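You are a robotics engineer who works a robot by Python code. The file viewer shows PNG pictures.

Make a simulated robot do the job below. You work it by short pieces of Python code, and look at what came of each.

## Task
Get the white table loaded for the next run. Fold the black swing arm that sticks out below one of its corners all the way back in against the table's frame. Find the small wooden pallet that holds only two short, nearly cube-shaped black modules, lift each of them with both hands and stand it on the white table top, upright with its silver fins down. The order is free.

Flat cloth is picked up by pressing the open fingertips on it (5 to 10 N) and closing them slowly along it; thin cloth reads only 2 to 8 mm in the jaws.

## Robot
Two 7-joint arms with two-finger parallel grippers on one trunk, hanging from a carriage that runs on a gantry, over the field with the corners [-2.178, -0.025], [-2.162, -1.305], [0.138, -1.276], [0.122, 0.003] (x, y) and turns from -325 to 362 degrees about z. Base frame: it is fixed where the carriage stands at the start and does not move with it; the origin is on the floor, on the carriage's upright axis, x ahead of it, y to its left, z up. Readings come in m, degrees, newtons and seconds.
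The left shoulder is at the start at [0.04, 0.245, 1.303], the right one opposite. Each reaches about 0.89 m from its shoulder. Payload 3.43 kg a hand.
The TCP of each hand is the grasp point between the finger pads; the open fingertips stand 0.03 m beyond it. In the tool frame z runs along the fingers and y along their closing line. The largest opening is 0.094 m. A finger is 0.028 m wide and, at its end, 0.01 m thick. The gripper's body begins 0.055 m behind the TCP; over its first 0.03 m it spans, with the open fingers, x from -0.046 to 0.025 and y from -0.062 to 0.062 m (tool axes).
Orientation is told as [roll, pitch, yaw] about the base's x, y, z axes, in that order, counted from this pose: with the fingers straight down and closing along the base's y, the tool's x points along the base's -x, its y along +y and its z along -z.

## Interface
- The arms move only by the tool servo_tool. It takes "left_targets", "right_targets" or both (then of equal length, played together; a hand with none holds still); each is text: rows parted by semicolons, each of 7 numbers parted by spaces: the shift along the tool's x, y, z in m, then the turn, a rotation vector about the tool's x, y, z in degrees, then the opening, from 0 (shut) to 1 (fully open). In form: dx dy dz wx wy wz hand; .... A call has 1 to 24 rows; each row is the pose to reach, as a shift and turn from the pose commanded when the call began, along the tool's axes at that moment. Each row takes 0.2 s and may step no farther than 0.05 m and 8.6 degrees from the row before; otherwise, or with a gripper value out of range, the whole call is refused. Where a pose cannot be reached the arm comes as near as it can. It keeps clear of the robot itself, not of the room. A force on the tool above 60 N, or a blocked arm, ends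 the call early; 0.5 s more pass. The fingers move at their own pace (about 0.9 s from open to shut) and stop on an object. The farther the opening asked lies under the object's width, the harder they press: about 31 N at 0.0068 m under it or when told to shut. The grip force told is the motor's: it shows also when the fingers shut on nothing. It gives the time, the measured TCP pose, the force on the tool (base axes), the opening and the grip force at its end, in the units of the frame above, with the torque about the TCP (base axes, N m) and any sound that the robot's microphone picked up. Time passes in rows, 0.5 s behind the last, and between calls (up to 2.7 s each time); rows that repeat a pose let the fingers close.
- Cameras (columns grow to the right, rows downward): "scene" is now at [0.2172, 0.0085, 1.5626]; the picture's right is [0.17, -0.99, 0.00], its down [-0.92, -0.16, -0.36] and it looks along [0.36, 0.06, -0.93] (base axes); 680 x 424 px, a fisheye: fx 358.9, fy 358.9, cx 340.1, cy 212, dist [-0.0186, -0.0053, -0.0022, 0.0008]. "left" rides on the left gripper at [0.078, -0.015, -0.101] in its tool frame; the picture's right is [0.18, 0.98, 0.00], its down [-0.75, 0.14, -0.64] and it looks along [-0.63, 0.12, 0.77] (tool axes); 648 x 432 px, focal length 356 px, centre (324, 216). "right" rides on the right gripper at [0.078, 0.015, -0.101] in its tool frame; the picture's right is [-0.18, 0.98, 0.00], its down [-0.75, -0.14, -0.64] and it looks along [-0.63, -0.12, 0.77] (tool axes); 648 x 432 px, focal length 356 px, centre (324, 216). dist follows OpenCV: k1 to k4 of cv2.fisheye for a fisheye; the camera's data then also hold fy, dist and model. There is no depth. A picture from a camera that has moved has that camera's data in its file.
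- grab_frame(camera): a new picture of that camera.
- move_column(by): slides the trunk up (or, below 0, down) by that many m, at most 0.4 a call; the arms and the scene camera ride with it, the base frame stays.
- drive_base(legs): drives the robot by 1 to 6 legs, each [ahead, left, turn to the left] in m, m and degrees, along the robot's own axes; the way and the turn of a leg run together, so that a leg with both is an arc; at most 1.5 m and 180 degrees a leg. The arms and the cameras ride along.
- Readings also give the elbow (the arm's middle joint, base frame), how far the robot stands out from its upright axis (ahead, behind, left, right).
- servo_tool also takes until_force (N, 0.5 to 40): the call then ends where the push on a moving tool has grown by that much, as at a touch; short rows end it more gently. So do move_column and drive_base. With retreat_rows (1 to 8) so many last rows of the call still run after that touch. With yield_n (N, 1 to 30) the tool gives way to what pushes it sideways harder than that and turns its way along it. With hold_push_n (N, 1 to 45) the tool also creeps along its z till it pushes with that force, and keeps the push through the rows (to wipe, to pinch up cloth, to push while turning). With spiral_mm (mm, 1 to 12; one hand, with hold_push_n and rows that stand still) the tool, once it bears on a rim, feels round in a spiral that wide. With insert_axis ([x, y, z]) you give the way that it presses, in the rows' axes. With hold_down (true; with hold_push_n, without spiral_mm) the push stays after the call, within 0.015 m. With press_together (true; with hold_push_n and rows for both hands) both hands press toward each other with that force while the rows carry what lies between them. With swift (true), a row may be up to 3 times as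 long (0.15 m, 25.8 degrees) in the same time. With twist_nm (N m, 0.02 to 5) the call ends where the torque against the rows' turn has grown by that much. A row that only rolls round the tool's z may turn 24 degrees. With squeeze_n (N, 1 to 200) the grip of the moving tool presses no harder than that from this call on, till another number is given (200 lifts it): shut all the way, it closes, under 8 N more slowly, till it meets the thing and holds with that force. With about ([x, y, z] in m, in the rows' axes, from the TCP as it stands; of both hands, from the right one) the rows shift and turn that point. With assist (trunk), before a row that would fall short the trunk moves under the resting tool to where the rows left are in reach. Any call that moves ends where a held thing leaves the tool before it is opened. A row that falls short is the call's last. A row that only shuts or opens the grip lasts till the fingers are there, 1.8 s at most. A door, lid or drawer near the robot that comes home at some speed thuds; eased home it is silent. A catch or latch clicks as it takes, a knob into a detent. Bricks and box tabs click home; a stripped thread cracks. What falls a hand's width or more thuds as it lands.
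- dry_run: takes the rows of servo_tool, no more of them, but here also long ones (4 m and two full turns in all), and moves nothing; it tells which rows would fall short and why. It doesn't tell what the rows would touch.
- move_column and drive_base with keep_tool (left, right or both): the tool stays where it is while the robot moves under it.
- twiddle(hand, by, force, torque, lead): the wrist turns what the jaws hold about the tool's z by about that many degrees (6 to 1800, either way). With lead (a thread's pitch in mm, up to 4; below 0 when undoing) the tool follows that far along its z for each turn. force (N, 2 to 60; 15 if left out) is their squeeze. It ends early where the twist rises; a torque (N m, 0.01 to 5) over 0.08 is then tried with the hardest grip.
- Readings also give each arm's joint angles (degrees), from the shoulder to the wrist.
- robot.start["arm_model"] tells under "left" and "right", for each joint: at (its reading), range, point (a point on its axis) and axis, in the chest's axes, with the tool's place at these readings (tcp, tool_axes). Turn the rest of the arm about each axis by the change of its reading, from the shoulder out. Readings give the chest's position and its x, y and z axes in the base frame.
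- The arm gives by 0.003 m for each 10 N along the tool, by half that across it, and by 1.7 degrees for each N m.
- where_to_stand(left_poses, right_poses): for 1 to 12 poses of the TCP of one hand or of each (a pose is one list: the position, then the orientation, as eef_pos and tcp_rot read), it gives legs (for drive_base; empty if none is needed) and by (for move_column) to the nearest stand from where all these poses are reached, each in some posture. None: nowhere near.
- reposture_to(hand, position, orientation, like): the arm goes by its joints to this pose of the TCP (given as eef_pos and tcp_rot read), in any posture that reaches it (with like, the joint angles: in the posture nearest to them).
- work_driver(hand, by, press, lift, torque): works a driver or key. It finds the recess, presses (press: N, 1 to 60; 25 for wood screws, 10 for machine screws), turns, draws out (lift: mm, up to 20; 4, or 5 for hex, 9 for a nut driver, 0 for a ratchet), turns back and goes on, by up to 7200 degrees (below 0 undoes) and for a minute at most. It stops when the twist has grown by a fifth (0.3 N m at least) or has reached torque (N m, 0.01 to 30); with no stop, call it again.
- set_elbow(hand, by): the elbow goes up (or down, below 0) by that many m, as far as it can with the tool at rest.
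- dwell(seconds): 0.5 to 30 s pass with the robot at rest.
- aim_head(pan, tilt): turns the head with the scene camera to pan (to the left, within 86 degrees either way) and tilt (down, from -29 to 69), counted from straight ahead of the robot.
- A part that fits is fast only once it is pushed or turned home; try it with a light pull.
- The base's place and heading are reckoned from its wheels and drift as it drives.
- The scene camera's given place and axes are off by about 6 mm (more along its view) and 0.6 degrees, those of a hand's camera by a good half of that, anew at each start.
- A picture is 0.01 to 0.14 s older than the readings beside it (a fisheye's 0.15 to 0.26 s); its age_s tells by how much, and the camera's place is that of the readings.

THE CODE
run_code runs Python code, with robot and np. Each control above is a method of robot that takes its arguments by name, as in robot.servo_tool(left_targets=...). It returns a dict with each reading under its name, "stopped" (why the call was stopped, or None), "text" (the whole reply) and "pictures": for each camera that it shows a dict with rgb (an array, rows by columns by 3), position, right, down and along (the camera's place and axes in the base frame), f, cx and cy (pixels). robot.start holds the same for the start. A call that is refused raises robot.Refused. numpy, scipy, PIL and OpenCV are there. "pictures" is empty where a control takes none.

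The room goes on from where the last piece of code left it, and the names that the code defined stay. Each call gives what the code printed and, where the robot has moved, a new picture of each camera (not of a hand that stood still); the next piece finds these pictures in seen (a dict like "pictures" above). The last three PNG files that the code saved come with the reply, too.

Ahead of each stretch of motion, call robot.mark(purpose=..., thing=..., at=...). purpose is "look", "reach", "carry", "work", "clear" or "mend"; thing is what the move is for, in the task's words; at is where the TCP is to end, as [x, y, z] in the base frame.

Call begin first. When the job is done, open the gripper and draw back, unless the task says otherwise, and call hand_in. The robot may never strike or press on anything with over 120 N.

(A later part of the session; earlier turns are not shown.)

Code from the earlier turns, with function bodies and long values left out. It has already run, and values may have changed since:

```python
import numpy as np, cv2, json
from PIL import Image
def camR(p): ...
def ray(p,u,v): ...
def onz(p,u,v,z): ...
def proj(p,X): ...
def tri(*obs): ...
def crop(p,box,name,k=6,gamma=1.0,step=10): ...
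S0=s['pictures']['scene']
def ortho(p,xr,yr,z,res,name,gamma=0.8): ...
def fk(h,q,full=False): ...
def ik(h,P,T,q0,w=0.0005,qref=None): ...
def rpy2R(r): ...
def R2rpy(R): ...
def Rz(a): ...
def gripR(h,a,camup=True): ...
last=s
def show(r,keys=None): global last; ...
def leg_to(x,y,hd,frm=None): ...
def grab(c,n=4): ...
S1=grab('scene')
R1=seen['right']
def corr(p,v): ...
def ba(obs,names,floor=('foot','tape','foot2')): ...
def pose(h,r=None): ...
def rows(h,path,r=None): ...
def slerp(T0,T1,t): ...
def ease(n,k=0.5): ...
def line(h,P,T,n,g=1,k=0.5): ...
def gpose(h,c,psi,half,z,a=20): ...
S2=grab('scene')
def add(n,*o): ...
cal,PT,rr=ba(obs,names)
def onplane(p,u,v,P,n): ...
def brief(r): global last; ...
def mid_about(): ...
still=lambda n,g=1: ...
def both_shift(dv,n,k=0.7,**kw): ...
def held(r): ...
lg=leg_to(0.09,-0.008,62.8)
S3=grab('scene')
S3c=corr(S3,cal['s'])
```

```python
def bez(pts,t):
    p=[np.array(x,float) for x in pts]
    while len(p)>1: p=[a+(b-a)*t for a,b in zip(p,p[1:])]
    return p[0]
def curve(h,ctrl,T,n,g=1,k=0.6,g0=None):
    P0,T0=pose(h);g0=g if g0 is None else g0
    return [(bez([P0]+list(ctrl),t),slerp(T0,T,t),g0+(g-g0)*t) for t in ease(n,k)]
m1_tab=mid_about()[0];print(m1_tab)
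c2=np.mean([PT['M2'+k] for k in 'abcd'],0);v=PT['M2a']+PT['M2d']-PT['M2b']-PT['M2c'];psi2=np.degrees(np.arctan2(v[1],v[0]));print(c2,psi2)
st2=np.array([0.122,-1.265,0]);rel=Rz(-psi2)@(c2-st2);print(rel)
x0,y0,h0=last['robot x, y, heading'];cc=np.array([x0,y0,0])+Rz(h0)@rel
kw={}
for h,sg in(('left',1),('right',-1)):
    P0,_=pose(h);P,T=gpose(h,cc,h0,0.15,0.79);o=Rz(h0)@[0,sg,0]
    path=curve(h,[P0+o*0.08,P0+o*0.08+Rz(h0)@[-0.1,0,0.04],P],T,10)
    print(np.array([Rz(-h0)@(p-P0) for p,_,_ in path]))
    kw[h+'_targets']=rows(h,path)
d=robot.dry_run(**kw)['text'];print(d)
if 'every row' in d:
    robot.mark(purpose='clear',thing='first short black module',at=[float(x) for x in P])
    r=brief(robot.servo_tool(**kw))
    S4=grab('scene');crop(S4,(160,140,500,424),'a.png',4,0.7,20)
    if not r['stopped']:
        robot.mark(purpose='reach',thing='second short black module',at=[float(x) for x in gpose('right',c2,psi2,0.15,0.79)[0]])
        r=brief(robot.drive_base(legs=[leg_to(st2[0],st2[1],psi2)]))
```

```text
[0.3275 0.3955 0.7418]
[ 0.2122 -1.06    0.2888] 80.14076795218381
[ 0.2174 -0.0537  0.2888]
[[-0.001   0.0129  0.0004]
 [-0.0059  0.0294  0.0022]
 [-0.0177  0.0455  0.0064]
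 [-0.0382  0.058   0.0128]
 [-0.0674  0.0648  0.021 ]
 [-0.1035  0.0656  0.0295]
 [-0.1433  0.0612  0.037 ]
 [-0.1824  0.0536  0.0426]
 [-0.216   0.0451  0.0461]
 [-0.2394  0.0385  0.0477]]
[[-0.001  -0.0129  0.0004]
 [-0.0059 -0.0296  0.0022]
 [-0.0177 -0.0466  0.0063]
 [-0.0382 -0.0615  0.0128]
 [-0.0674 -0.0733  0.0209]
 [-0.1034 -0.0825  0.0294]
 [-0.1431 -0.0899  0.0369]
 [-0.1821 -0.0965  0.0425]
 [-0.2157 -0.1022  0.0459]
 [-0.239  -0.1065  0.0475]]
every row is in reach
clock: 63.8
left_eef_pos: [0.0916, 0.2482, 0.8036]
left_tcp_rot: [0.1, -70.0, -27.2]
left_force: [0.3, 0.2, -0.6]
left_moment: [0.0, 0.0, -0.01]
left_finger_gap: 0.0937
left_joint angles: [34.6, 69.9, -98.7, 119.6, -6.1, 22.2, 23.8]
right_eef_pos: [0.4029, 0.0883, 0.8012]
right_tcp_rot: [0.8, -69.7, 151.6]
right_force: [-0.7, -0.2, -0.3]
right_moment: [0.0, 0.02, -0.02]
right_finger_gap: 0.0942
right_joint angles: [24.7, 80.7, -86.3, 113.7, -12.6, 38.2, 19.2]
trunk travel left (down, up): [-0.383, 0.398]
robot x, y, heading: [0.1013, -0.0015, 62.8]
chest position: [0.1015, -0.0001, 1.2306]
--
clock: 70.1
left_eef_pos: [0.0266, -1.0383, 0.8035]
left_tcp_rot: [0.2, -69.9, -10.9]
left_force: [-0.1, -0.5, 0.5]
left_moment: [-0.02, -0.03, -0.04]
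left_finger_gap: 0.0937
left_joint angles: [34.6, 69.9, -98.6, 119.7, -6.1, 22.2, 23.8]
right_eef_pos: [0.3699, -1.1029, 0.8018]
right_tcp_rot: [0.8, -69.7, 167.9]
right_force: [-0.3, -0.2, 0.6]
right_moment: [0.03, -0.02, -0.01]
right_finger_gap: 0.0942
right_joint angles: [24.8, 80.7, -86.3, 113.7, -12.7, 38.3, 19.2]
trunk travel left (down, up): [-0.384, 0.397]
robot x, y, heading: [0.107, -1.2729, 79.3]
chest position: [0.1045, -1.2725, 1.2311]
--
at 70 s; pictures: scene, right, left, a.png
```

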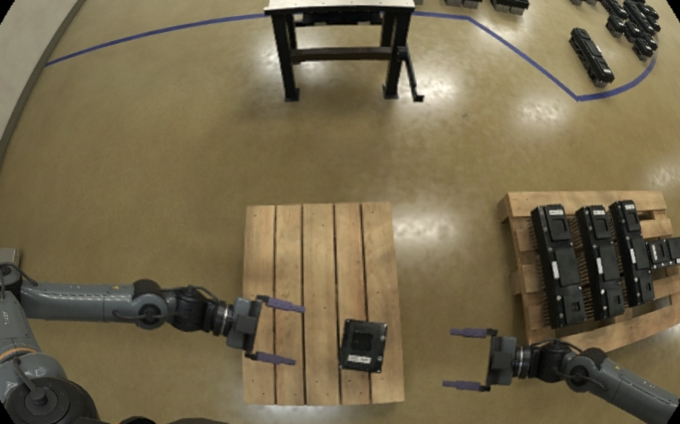

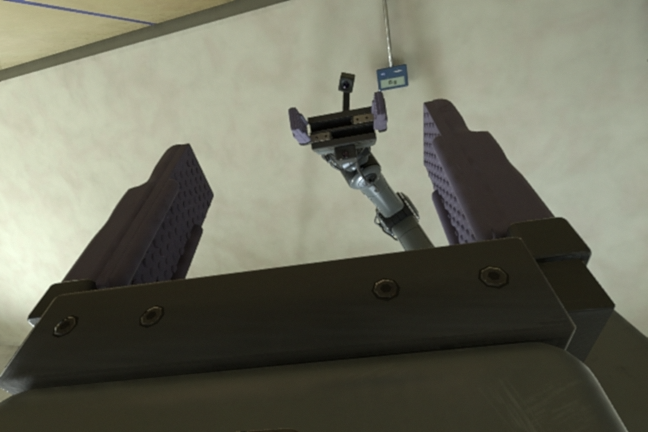

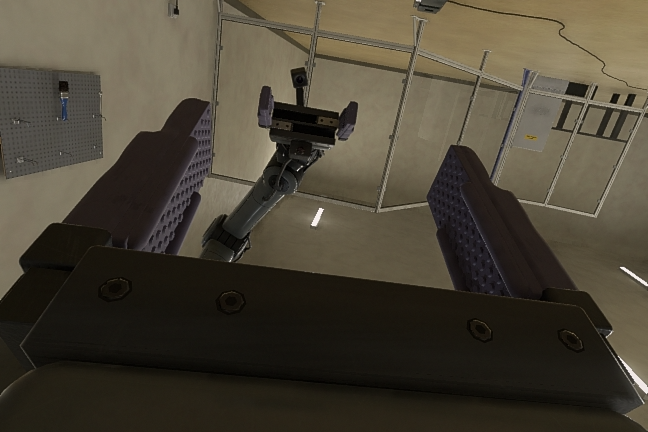

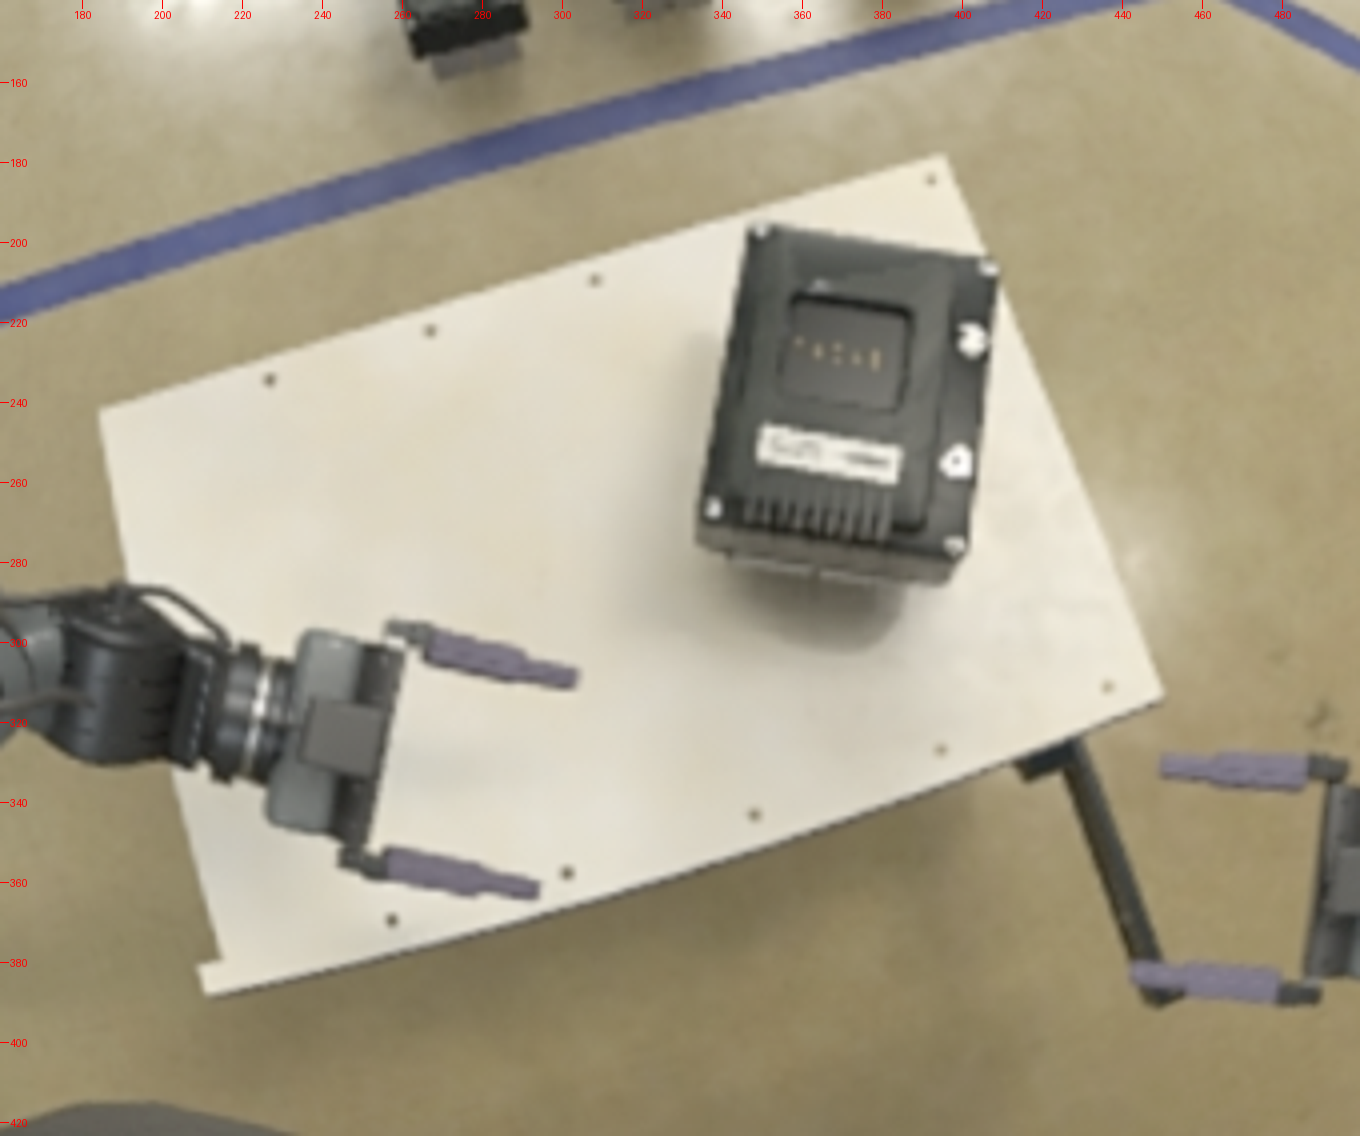

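```python
S5=grab('scene')
robot.mark(purpose='reach',thing='second short black module',at=[float(x) for x in gpose('right',c2,psi2,0.076,0.254)[0]])
r=brief(robot.move_column(by=-0.33))
S6=grab('scene')
crop(S6,(300,290,440,420),'a.png',8,0.6)
crop(S5,(360,20,450,110),'b.png',11,0.45)
crop(S6,(370,0,460,70),'c.png',11,0.45)
```

```text
clock: 74.9
left_eef_pos: [0.0254, -1.038, 0.4734]
left_tcp_rot: [-0.1, -70.1, -10.8]
left_force: [0.2, 0.4, -0.3]
left_moment: [0.03, -0.03, 0.01]
left_finger_gap: 0.0937
left_joint angles: [34.5, 69.9, -98.5, 119.7, -6.2, 22.2, 23.8]
right_eef_pos: [0.3702, -1.1047, 0.4712]
right_tcp_rot: [0.9, -69.7, 167.8]
right_force: [-1.2, -0.1, 0.0]
right_moment: [0.04, 0.03, -0.03]
right_finger_gap: 0.0942
right_joint angles: [24.2, 80.8, -85.6, 113.7, -12.9, 38.4, 19.1]
trunk travel left (down, up): [-0.054, 0.727]
robot x, y, heading: [0.1069, -1.2733, 79.3]
chest position: [0.1038, -1.2739, 0.9009]
--
at 75 s; pictures: scene, right, left, a.png, b.png, c.png
```

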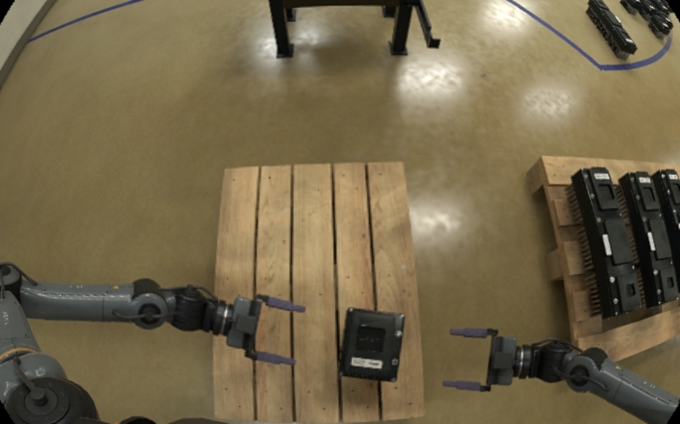

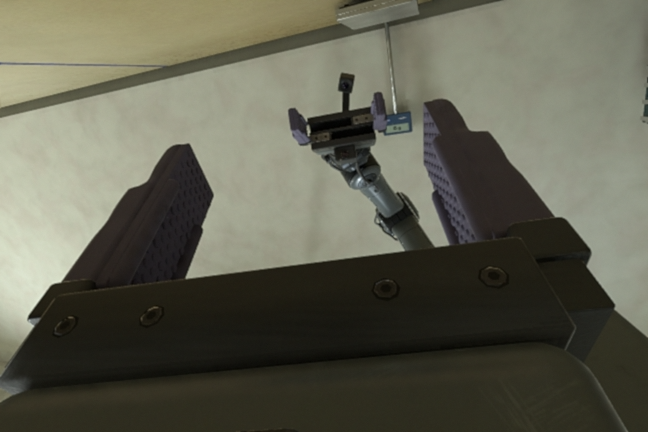

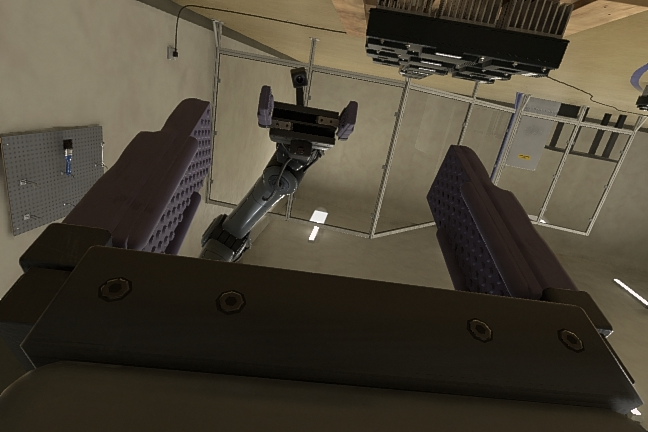

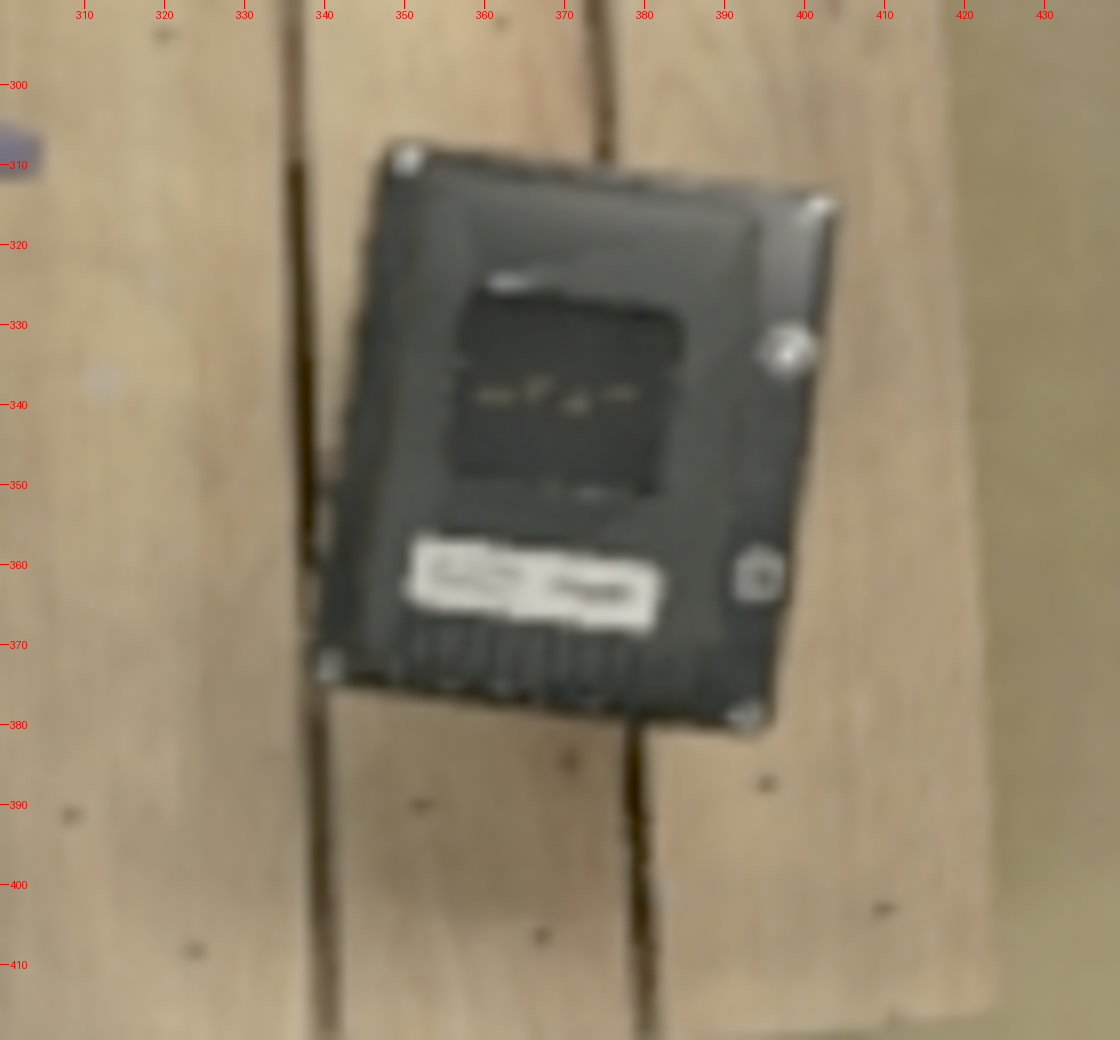

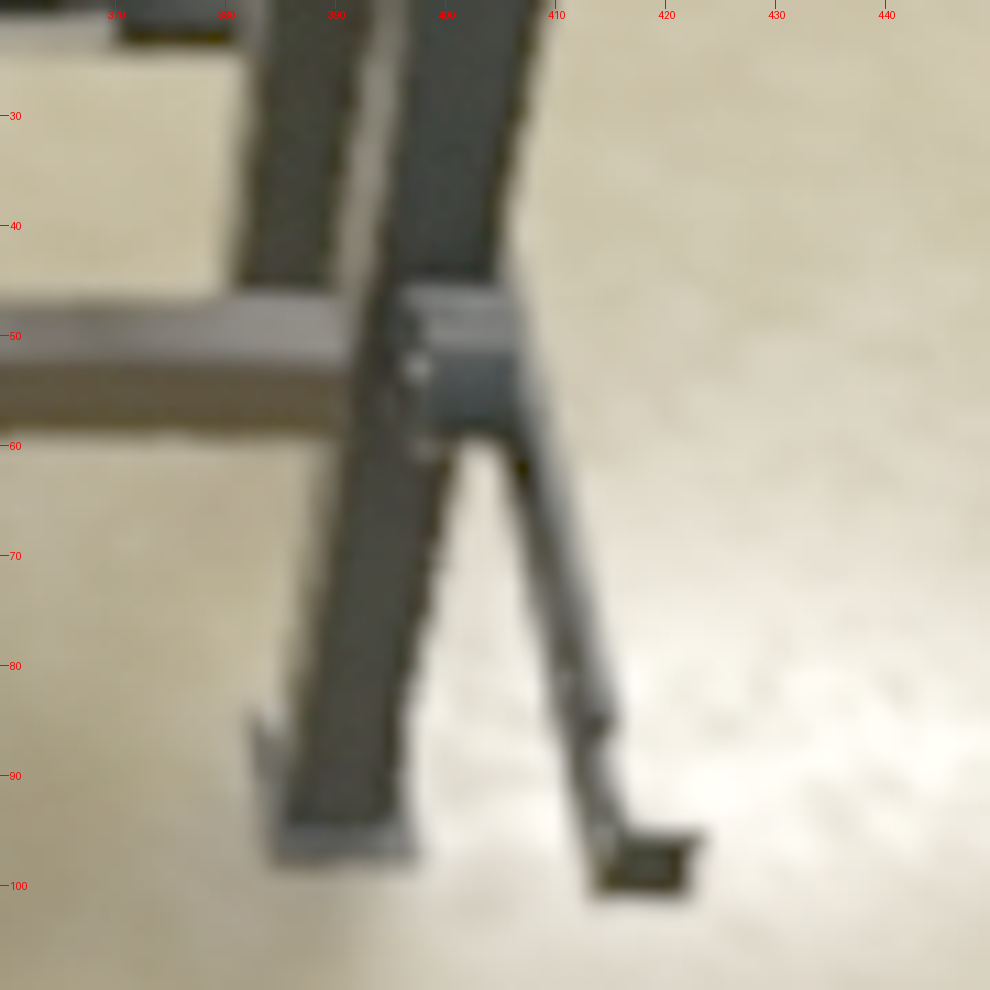

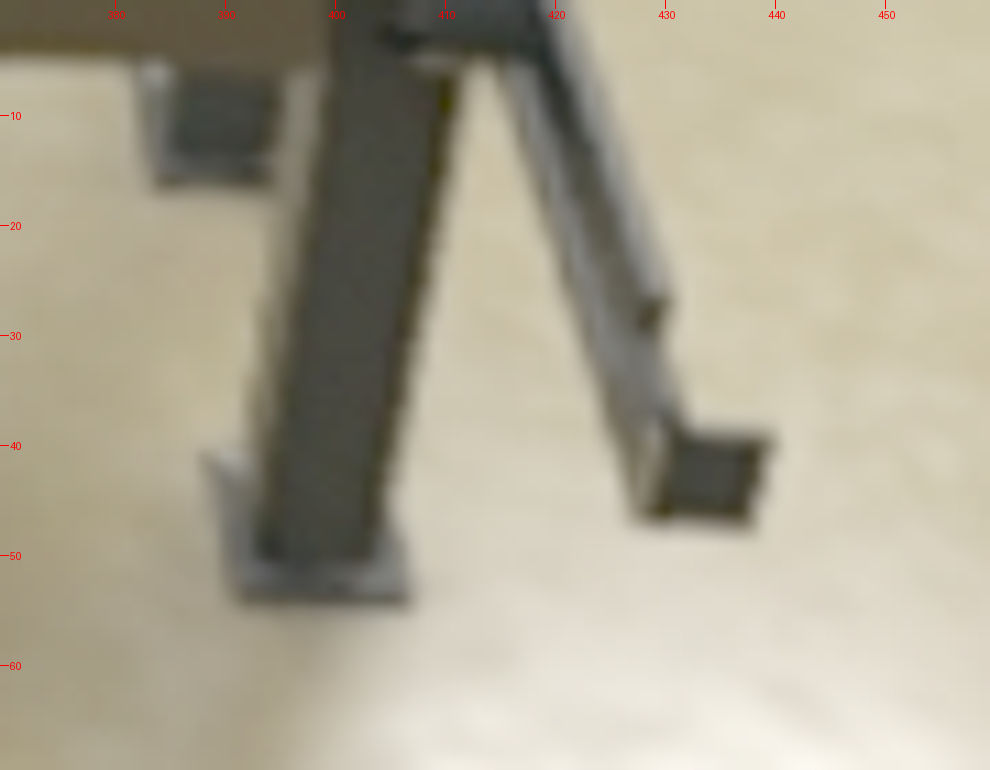

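```python
S6c=corr(S6,cal['s'])
Q=np.array([onz(S6c,*uv,0.293) for uv in [(401.8,315.2),(392.6,379),(340.6,372.8),(350.4,309.3)]])
c2=Q.mean(0);v=Q[0]+Q[3]-Q[1]-Q[2];w=Q[0]+Q[1]-Q[2]-Q[3];psi2=np.degrees(np.arctan2(v[1],v[0]));print(c2,psi2,np.degrees(np.arctan2(w[1],w[0]))+90,np.linalg.norm(v)/2,np.linalg.norm(w)/2)
Q1=np.array([onz(corr(S2,cal['s']),*uv,0.293) for uv in [(389.6,268.8),(380.7,332),(329.8,324),(341,261.7)]])
v=Q1[0]+Q1[3]-Q1[1]-Q1[2];w1=Q1[0]+Q1[1]-Q1[2]-Q1[3];print('ref',Q1.mean(0),np.degrees(np.arctan2(v[1],v[0])),np.linalg.norm(v)/2,np.linalg.norm(w1)/2)
kw={}
for h,sg in(('left',1),('right',-1)):
    P,T=gpose(h,c2,psi2,0.080,0.254)
    kw[h+'_targets']=rows(h,curve(h,[gpose(h,c2,psi2,0.14,0.26)[0],P],T,11,k=0.7))
d=robot.dry_run(**kw)['text'];print(d)
if 'every row' in d and abs(np.linalg.norm(w)-np.linalg.norm(w1))<0.006:
    r=brief(robot.servo_tool(**kw))
```

```text
[ 0.2115 -1.058   0.293 ] 79.83718084722676 80.6259199841871 0.15766760360765247 0.1250977862352597
ref [ 0.1839 -0.7567  0.293 ] 63.27600112407458 0.15870985236439905 0.12314986242290947
every row is in reach
clock: 77.6
left_eef_pos: [0.1057, -1.0394, 0.2656]
left_tcp_rot: [-0.3, -69.9, -9.6]
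left_force: [0.0, 0.5, -0.1]
left_moment: [0.01, -0.01, -0.01]
left_finger_gap: 0.0937
left_joint angles: [23.0, 35.2, -98.2, 72.9, 1.4, 33.2, 20.6]
right_eef_pos: [0.3173, -1.0786, 0.2642]
right_tcp_rot: [0.7, -69.8, 169.2]
right_force: [0.2, -0.2, 0.4]
right_moment: [-0.01, 0.02, 0.02]
right_finger_gap: 0.0942
right_joint angles: [20.1, 45.0, -89.2, 68.5, -12.4, 47.1, 10.1]
trunk travel left (down, up): [-0.054, 0.727]
robot x, y, heading: [0.1069, -1.2733, 79.3]
chest position: [0.1039, -1.2741, 0.9006]
--
at 78 s; pictures: scene, right, left
```

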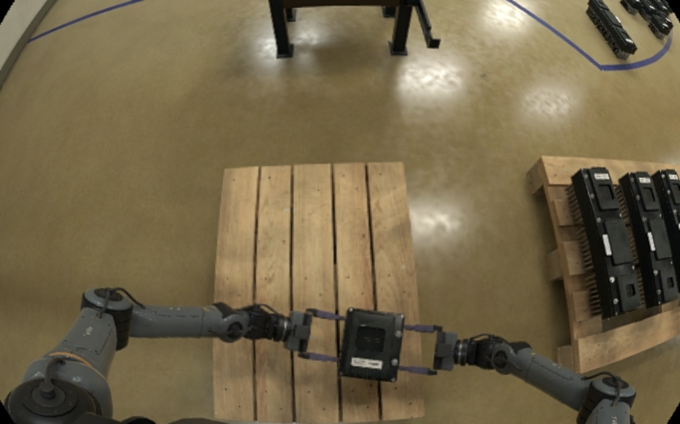

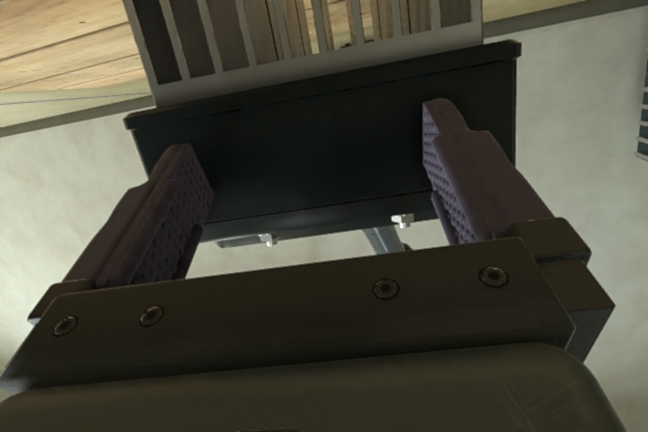

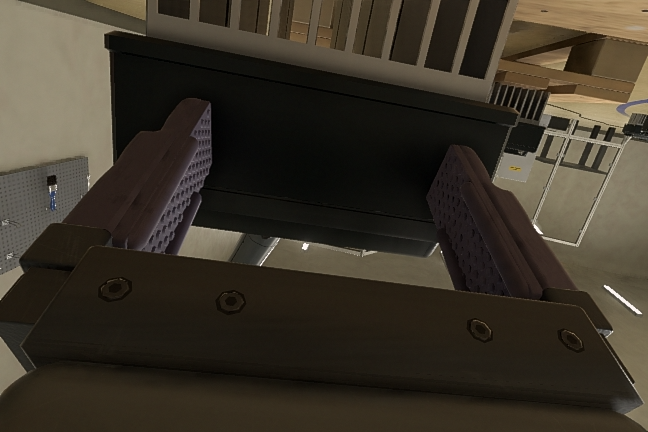

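```python
r=brief(robot.servo_tool(left_targets=still(6),right_targets=still(6),hold_push_n=40,press_together=True,about=mid_about()[1]))
if not r['stopped'] and min(np.linalg.norm(r['left_force'][:2]),np.linalg.norm(r['right_force'][:2]))>32:
    dv=Rz(79.3)@[0.17,0.06,0.215];kw={}
    for h in('left','right'):
        P0,T0=pose(h);kw[h+'_targets']=rows(h,curve(h,[P0+[0,0,0.10],P0+[0,0,0.16]+dv*[.3,.3,0],P0+dv],T0,15,k=0.8))
    d=robot.dry_run(**kw)['text'];print(d)
    if 'every row' in d:
        robot.mark(purpose='carry',thing='second short black module',at=[0.106,0.288,0.752])
        r=brief(robot.servo_tool(**kw,hold_push_n=40,press_together=True,about=mid_about()[1]))
```

```text
clock: 78.9
left_eef_pos: [0.1079, -1.0388, 0.2653]
left_tcp_rot: [-0.5, -70.0, -9.6]
left_force: [-41.3, 5.1, 13.9]
left_mean force: [-24.57, 2.93, 9.31]
left_moment: [-0.12, -0.54, -0.16]
left_finger_gap: 0.0936
left_joint angles: [22.8, 34.9, -97.8, 72.7, 1.1, 33.2, 20.5]
right_eef_pos: [0.315, -1.0768, 0.2644]
right_tcp_rot: [0.8, -69.9, 169.3]
right_force: [38.0, -8.5, 8.9]
right_mean force: [23.02, -5.13, 6.44]
right_moment: [-0.08, 0.44, 0.36]
right_finger_gap: 0.0937
right_joint angles: [20.2, 44.8, -89.2, 68.4, -12.9, 47.1, 9.9]
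trunk travel left (down, up): [-0.054, 0.727]
robot x, y, heading: [0.1069, -1.2733, 79.3]
chest position: [0.1034, -1.2744, 0.9007]
--
every row is in reach
clock: 82.3
left_eef_pos: [0.0794, -0.8611, 0.475]
left_tcp_rot: [-0.8, -68.3, -9.2]
left_force: [-39.3, 7.0, -7.8]
left_moment: [0.17, 0.15, -0.58]
left_finger_gap: 0.0936
left_joint angles: [45.0, 54.2, -85.6, 97.6, -20.7, 29.2, 35.7]
right_eef_pos: [0.2875, -0.8999, 0.4732]
right_tcp_rot: [1.3, -68.7, 168.8]
right_force: [38.6, -6.4, -9.2]
right_moment: [-0.05, -0.2, 0.52]
right_finger_gap: 0.0937
right_joint angles: [39.1, 52.5, -75.2, 94.9, -30.6, 30.9, 30.1]
trunk travel left (down, up): [-0.054, 0.727]
robot x, y, heading: [0.1069, -1.2733, 79.3]
chest position: [0.1041, -1.2745, 0.9017]
--
at 82 s; pictures: scene, right, left
```

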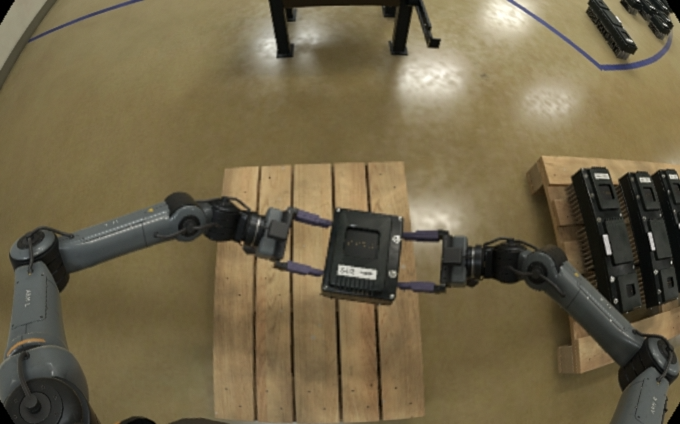

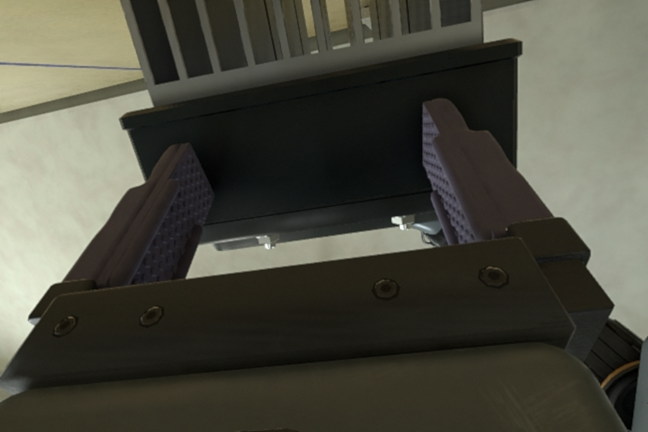

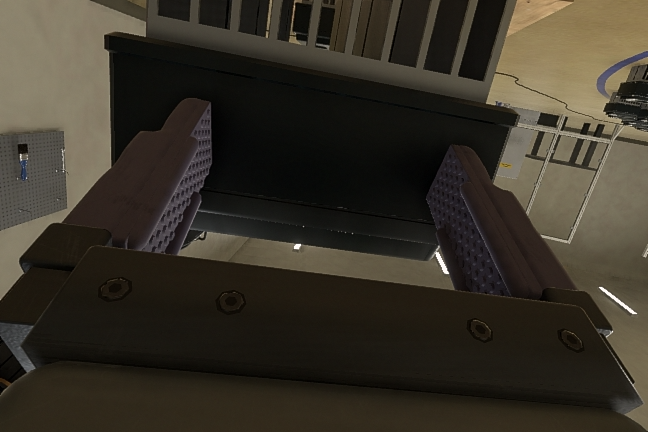

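```python
robot.mark(purpose='carry',thing='second short black module',at=[0.106,0.288,0.752])
r=brief(robot.move_column(by=0.4))
if held(r):
    lg=leg_to(-0.185,-0.010,60.5);print(lg)
    r=brief(robot.drive_base(legs=[lg]))
    print(mid_about())
```

```text
clock: 87.6
left_eef_pos: [0.0793, -0.8614, 0.8733]
left_tcp_rot: [-0.7, -68.3, -9.4]
left_force: [-39.2, 7.3, -8.4]
left_moment: [0.12, 0.24, -0.5]
left_finger_gap: 0.0936
left_joint angles: [45.2, 54.1, -86.0, 97.4, -20.4, 29.4, 35.7]
right_eef_pos: [0.2868, -0.8996, 0.8727]
right_tcp_rot: [1.2, -68.7, 168.9]
right_force: [39.1, -7.2, -9.7]
right_moment: [-0.04, -0.21, 0.47]
right_finger_gap: 0.0937
right_joint angles: [39.2, 52.5, -75.5, 94.8, -30.3, 30.9, 30.1]
trunk travel left (down, up): [-0.454, 0.327]
robot x, y, heading: [0.1069, -1.2733, 79.3]
chest position: [0.1041, -1.2745, 1.3013]
--
[1.0909308366743302, 0.711454194826779, -18.799999999999997]
clock: 120.8
left_eef_pos: [-0.0216, 0.3922, 0.8746]
left_tcp_rot: [-0.8, -68.3, -29.5]
left_force: [-33.1, 20.4, -8.9]
left_moment: [0.19, 0.12, -0.57]
left_finger_gap: 0.0936
left_joint angles: [45.2, 54.2, -86.0, 97.6, -20.5, 29.3, 35.8]
right_eef_pos: [0.1598, 0.2854, 0.8727]
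right_tcp_rot: [1.1, -68.6, 148.7]
right_force: [34.4, -19.1, -8.9]
right_moment: [-0.11, -0.18, 0.47]
right_finger_gap: 0.0937
right_joint angles: [39.3, 52.6, -75.5, 95.0, -30.3, 30.9, 30.2]
trunk travel left (down, up): [-0.454, 0.327]
robot x, y, heading: [-0.1418, -0.0021, 58.7]
chest position: [-0.1417, -0.0029, 1.301]
--
(array([0.069 , 0.3388, 0.8626]), [-0.029036770557764352, -0.00040054224902495494, 0.10169649645092853])
at 121 s; pictures: scene, right, left
```

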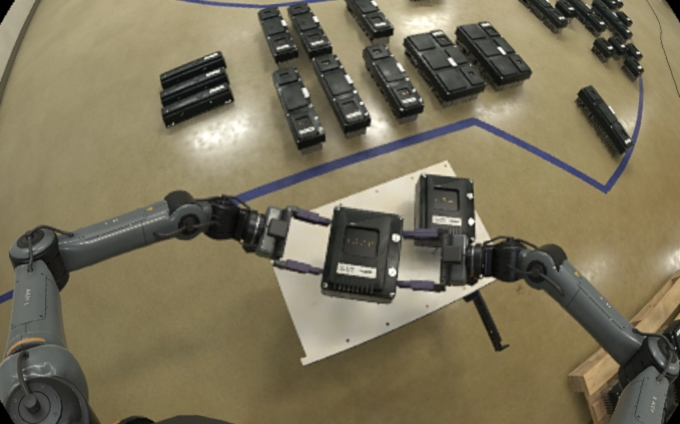

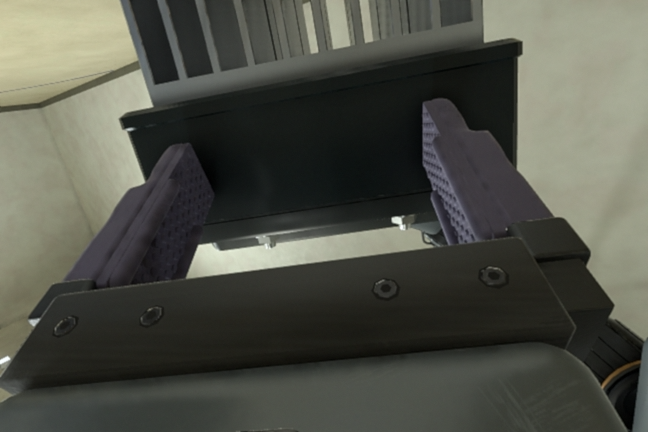

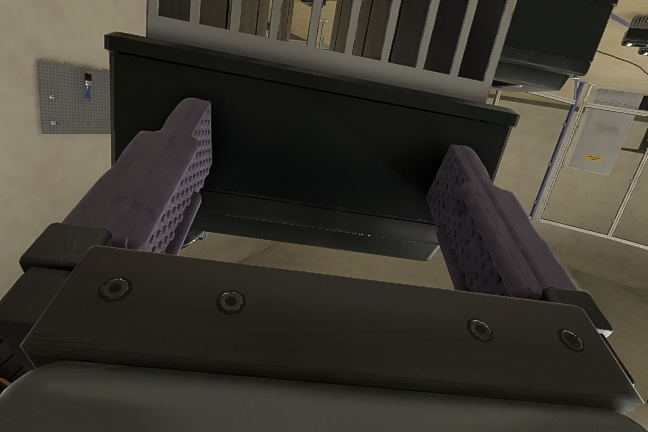

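```python
S7=grab('scene');S7c=corr(S7,cal['s'])
print([onz(S7c,*uv,0.622) for uv in [(303,365),(447,160)]])
S4c=corr(S4,cal['s'])
Q=np.array([onz(S4c,*uv,0.780) for uv in [(406.8,206.5),(398,275.5),(337.8,266.5),(349.5,197)]]);print(Q,proj(S7c,Q))
tgt=np.array([0.015,0.335,0.78]);print((Q-tgt)@Rz(59.5))
crop(S7,(400,150,530,365),'a.png',6,0.55)
```

```text
[array([-0.1444,  0.1729,  0.622 ]), array([0.4719, 0.5708, 0.622 ])]
[[0.4177 0.4318 0.78  ]
 [0.346  0.2953 0.78  ]
 [0.2354 0.3509 0.78  ]
 [0.3056 0.4903 0.78  ]] [[470.4454 179.8699]
 [472.468  237.0807]
 [423.137  233.2067]
 [423.1791 174.131 ]]
[[ 0.2878 -0.2979  0.    ]
 [ 0.1338 -0.3054  0.    ]
 [ 0.1256 -0.1818  0.    ]
 [ 0.2813 -0.1716  0.    ]]
at 121 s; pictures: a.png
```

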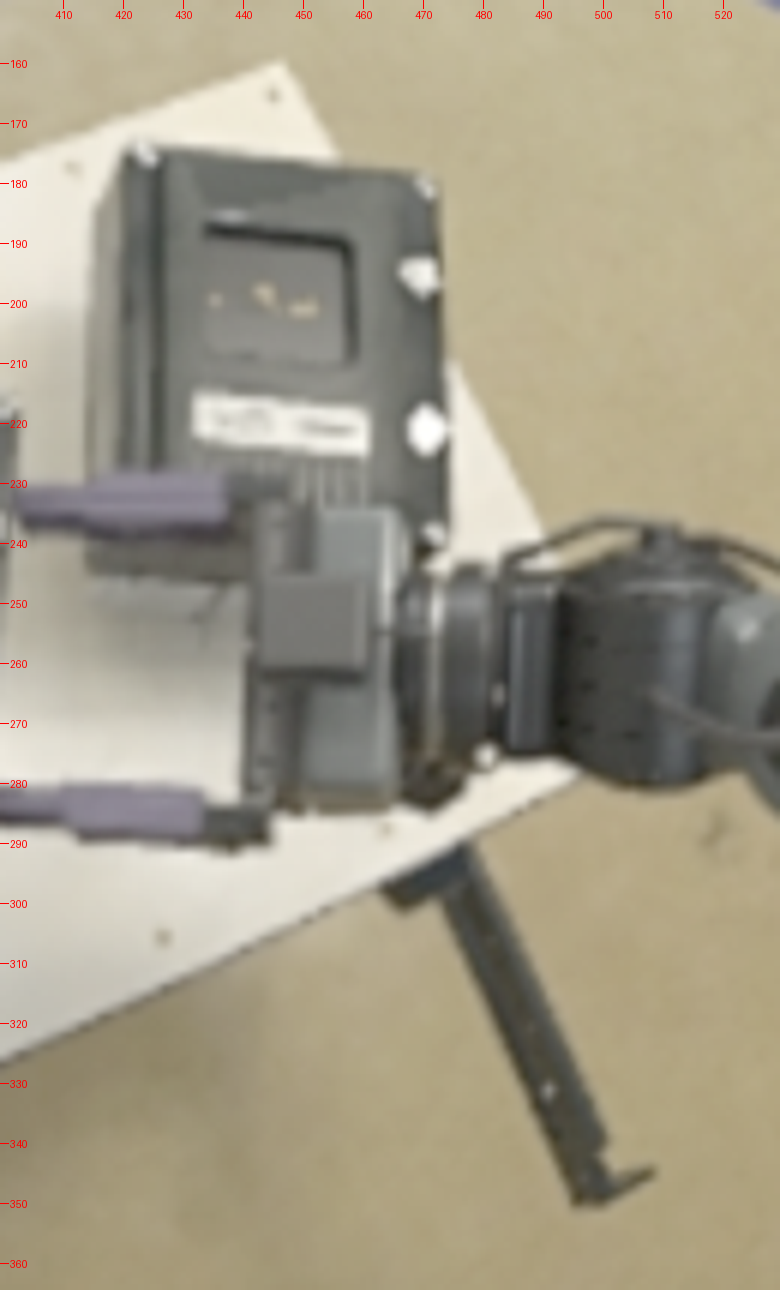

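```python
m=mid_about()[0];dv=np.array([0.015-m[0],0.335-m[1],-0.102]);kw={}
for h in('left','right'):
    P0,T0=pose(h);kw[h+'_targets']=rows(h,curve(h,[P0+dv*[.9,.9,.3],P0+dv],T0,9,k=0.9))
robot.mark(purpose='carry',thing='second short black module',at=[0.106,0.282,0.752])
r=brief(robot.servo_tool(**kw,hold_push_n=40,press_together=True,about=mid_about()[1]))
if held(r): r=brief(robot.move_column(by=-0.035,until_force=7))
```

```text
clock: 123.1
left_eef_pos: [-0.0755, 0.3886, 0.7716]
left_tcp_rot: [-0.8, -68.2, -29.3]
left_force: [-33.6, 21.4, -7.9]
left_moment: [0.2, 0.17, -0.4]
left_finger_gap: 0.0936
left_joint angles: [37.4, 50.1, -89.6, 82.0, -16.2, 38.6, 25.8]
right_eef_pos: [0.1055, 0.2809, 0.77]
right_tcp_rot: [1.1, -68.4, 148.8]
right_force: [33.4, -20.7, -9.1]
right_moment: [-0.13, -0.18, 0.49]
right_finger_gap: 0.0937
right_joint angles: [33.1, 40.7, -80.2, 80.6, -25.5, 31.0, 21.6]
trunk travel left (down, up): [-0.454, 0.327]
robot x, y, heading: [-0.1418, -0.0021, 58.7]
chest position: [-0.1416, -0.0029, 1.3011]
--
clock: 125.3
left_eef_pos: [-0.0735, 0.3923, 0.753]
left_tcp_rot: [0.0, -68.6, -30.1]
left_force: [-1.9, 3.0, 0.4]
left_moment: [-0.06, -0.01, -0.1]
left_finger_gap: 0.0936
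left_joint angles: [37.6, 50.0, -90.0, 81.6, -15.5, 39.5, 26.0]
right_eef_pos: [0.1087, 0.2836, 0.7525]
right_tcp_rot: [0.7, -68.8, 149.3]
right_force: [3.2, -1.1, 1.2]
right_moment: [-0.03, 0.08, 0.08]
right_finger_gap: 0.0937
right_joint angles: [33.3, 40.7, -80.6, 80.6, -24.9, 31.4, 21.8]
trunk travel left (down, up): [-0.433, 0.348]
robot x, y, heading: [-0.1417, -0.002, 58.7]
chest position: [-0.1411, -0.0013, 1.2803]
stopped: the force on the tool changed by as much as was asked; the commanded pose is now the measured one
--
at 125 s; pictures: scene, right, left
```

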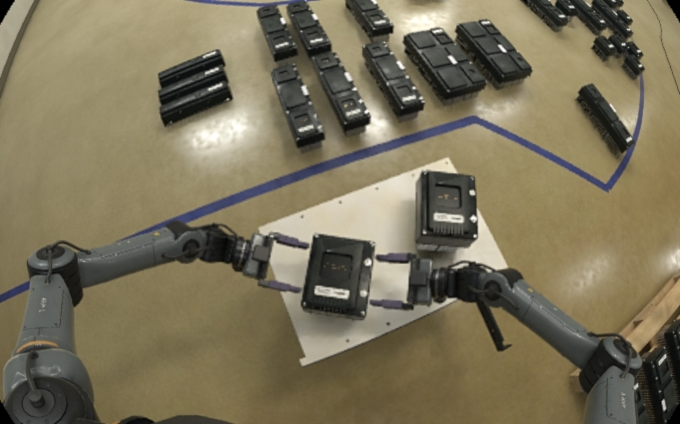

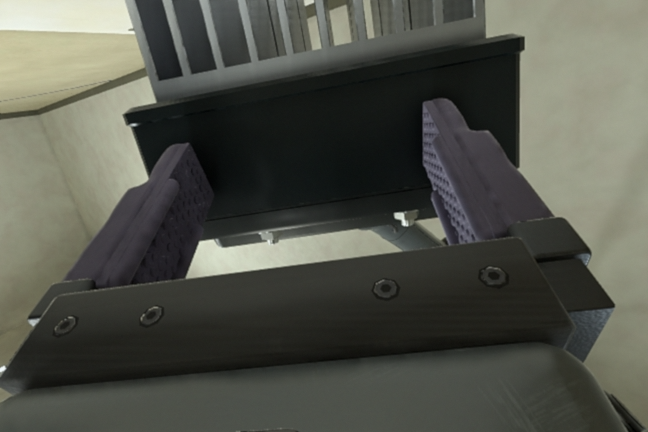

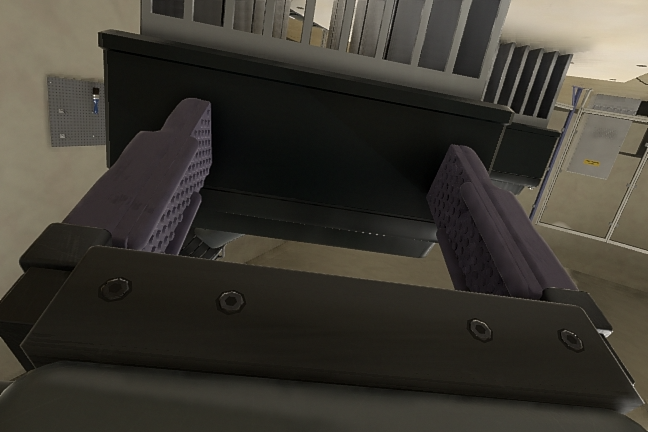

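```python
m2_tab=mid_about()[0]
V={0:S0,1:S1,2:S2,3:S3,4:S4,5:S5,6:S6,7:S7};VC={k:corr(p,cal['s']) for k,p in V.items()}
F={'tab top':{0:(376,265),1:(379.5,126.3),2:(390.7,58.3),3:(453.8,383.6),5:(423.6,95.3),6:(439.7,39),7:(508.5,344.7)},
'tab bot':{1:(379.3,132),2:(389.3,67),5:(422,101.3),6:(437.7,47.6),3:(450,382.3)},
'tip bot':{1:(370.3,134),2:(378.7,69),5:(413.3,101.3),6:(427.3,47),3:(439.7,387.7),7:(495,350.3),0:(374,278.3)},
'screw':{2:(369.3,44.5),3:(434.8,367.6),7:(490.8,331),0:(351,273)},
'chan end':{1:(369.5,118.5),2:(377.5,47.5),3:(444.5,379),5:(415.5,84.7),6:(430,26.7),7:(500.5,340)},
'hub tlb':{1:(339,79),2:(339.8,8),5:(396,45.8),0:(295.5,274.5)},
'under':{2:(346,25),5:(398.5,60.5),6:(408,5.5),1:(344.5,93)},
'bolt':{1:(341.5,86),5:(397.6,53),0:(300,276.5),2:(343,17.5)},
'hub fl':{3:(412,335.3),7:(466.5,301.5),0:(309.7,277.3),2:(345,20)},
'root':{1:(348,73),5:(405.5,41.5),2:(349.7,2.5)},
'corner':{0:(296,241.5),1:(352.5,39),3:(443,316.5),4:(450.3,313.5)},
'foot':{0:(307,298),1:(337,130),2:(336,78.3),5:(384.3,98),6:(391,54.3)},
'footR':{0:(310.5,281),1:(350,126.5),2:(352.5,74.3),5:(397.3,98),6:(406.7,54.3)},
'legL':{2:(336.5,74),5:(385.5,94.5),6:(393.5,50.5),0:(305,294)},
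'railtop':{1:(335.5,86.5),2:(334,18),5:(391.3,52),0:(295,280)}}
for k,d in F.items(): print(k,*tri(*[(VC[i],*uv) for i,uv in d.items()]))
for i,uv in [(2,(349.7,2.5)),(1,(348,73)),(5,(405.5,41.5)),(2,(355,13)),(1,(354,83))]: print(i,onplane(VC[i],*uv,np.array([0.483,0,0]),np.array([1.,0,0])))
for i,uv in [(2,(348.5,30)),(2,(336.3,30)),(1,(348.5,50)),(1,(336.5,50))]: print('leg',i,onplane(VC[i],*uv,np.array([0,0.2,0]),np.array([0,1.,0])))
ims=[crop(V[i],b,'t.png',14,0.45) for i,b in [(0,(285,250,330,300)),(1,(325,60,370,110)),(2,(328,0,373,50)),(5,(380,30,425,80))]]
W=Image.new('RGB',(1260,1400))
for j,I in enumerate(ims): W.paste(I,((j%2)*630,(j//2)*700))
W.save('a.png')
crop(R1,(560,220,648,360),'b.png',7,0.45)
```

```text
tab top [ 0.5193 -0.0672  0.3278] [0.0014, 0.0015, 0.0011, 0.0017, 0.0029, 0.0021, 0.0015]
tab bot [ 0.5206 -0.0654  0.2824] [0.0029, 0.0005, 0.0036, 0.0016, 0.0004]
tip bot [ 0.4792 -0.069   0.286 ] [0.0008, 0.001, 0.0027, 0.0023, 0.0013, 0.0007, 0.002]
screw [0.4752 0.0146 0.3301] [0.0013, 0.0016, 0.0017, 0.0016]
chan end [ 0.4844 -0.0316  0.3545] [0.0039, 0.0009, 0.0033, 0.004, 0.0019, 0.0022]
hub tlb [0.4241 0.1986 0.3762] [0.0022, 0.0021, 0.0034, 0.0045]
under [0.4379 0.1669 0.3097] [0.0017, 0.0018, 0.0018, 0.0008]
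bolt [0.4318 0.1875 0.3377] [0.0016, 0.0034, 0.0003, 0.0036]
hub fl [0.4315 0.1533 0.3461] [0.0009, 0.0023, 0.0022, 0.0009]
root [0.4705 0.2248 0.378 ] [0.0025, 0.0062, 0.0039]
corner [0.4743 0.1801 0.6189] [0.0032, 0.0024, 0.0006, 0.0026]
foot [0.4034 0.1866 0.0004] [0.0006, 0.0037, 0.0009, 0.0033, 0.0019]
footR [0.4771 0.1855 0.0047] [0.0033, 0.0028, 0.0022, 0.0049, 0.0014]
legL [0.4119 0.1981 0.0166] [0.0027, 0.0049, 0.0015, 0.0051]
railtop [0.4083 0.2042 0.3277] [0.0031, 0.0044, 0.0046, 0.0094]
2 [0.483  0.2586 0.3487]
1 [0.483  0.2562 0.3406]
5 [0.483 0.282 0.337]
2 [0.483  0.195  0.3403]
1 [0.483  0.1701 0.3599]
leg 2 [0.4608 0.2    0.2548]
leg 2 [0.4116 0.2    0.2664]
leg 1 [0.4632 0.2    0.5432]
leg 1 [0.4119 0.2    0.5567]
at 125 s; pictures: t.png, a.png, b.png
```

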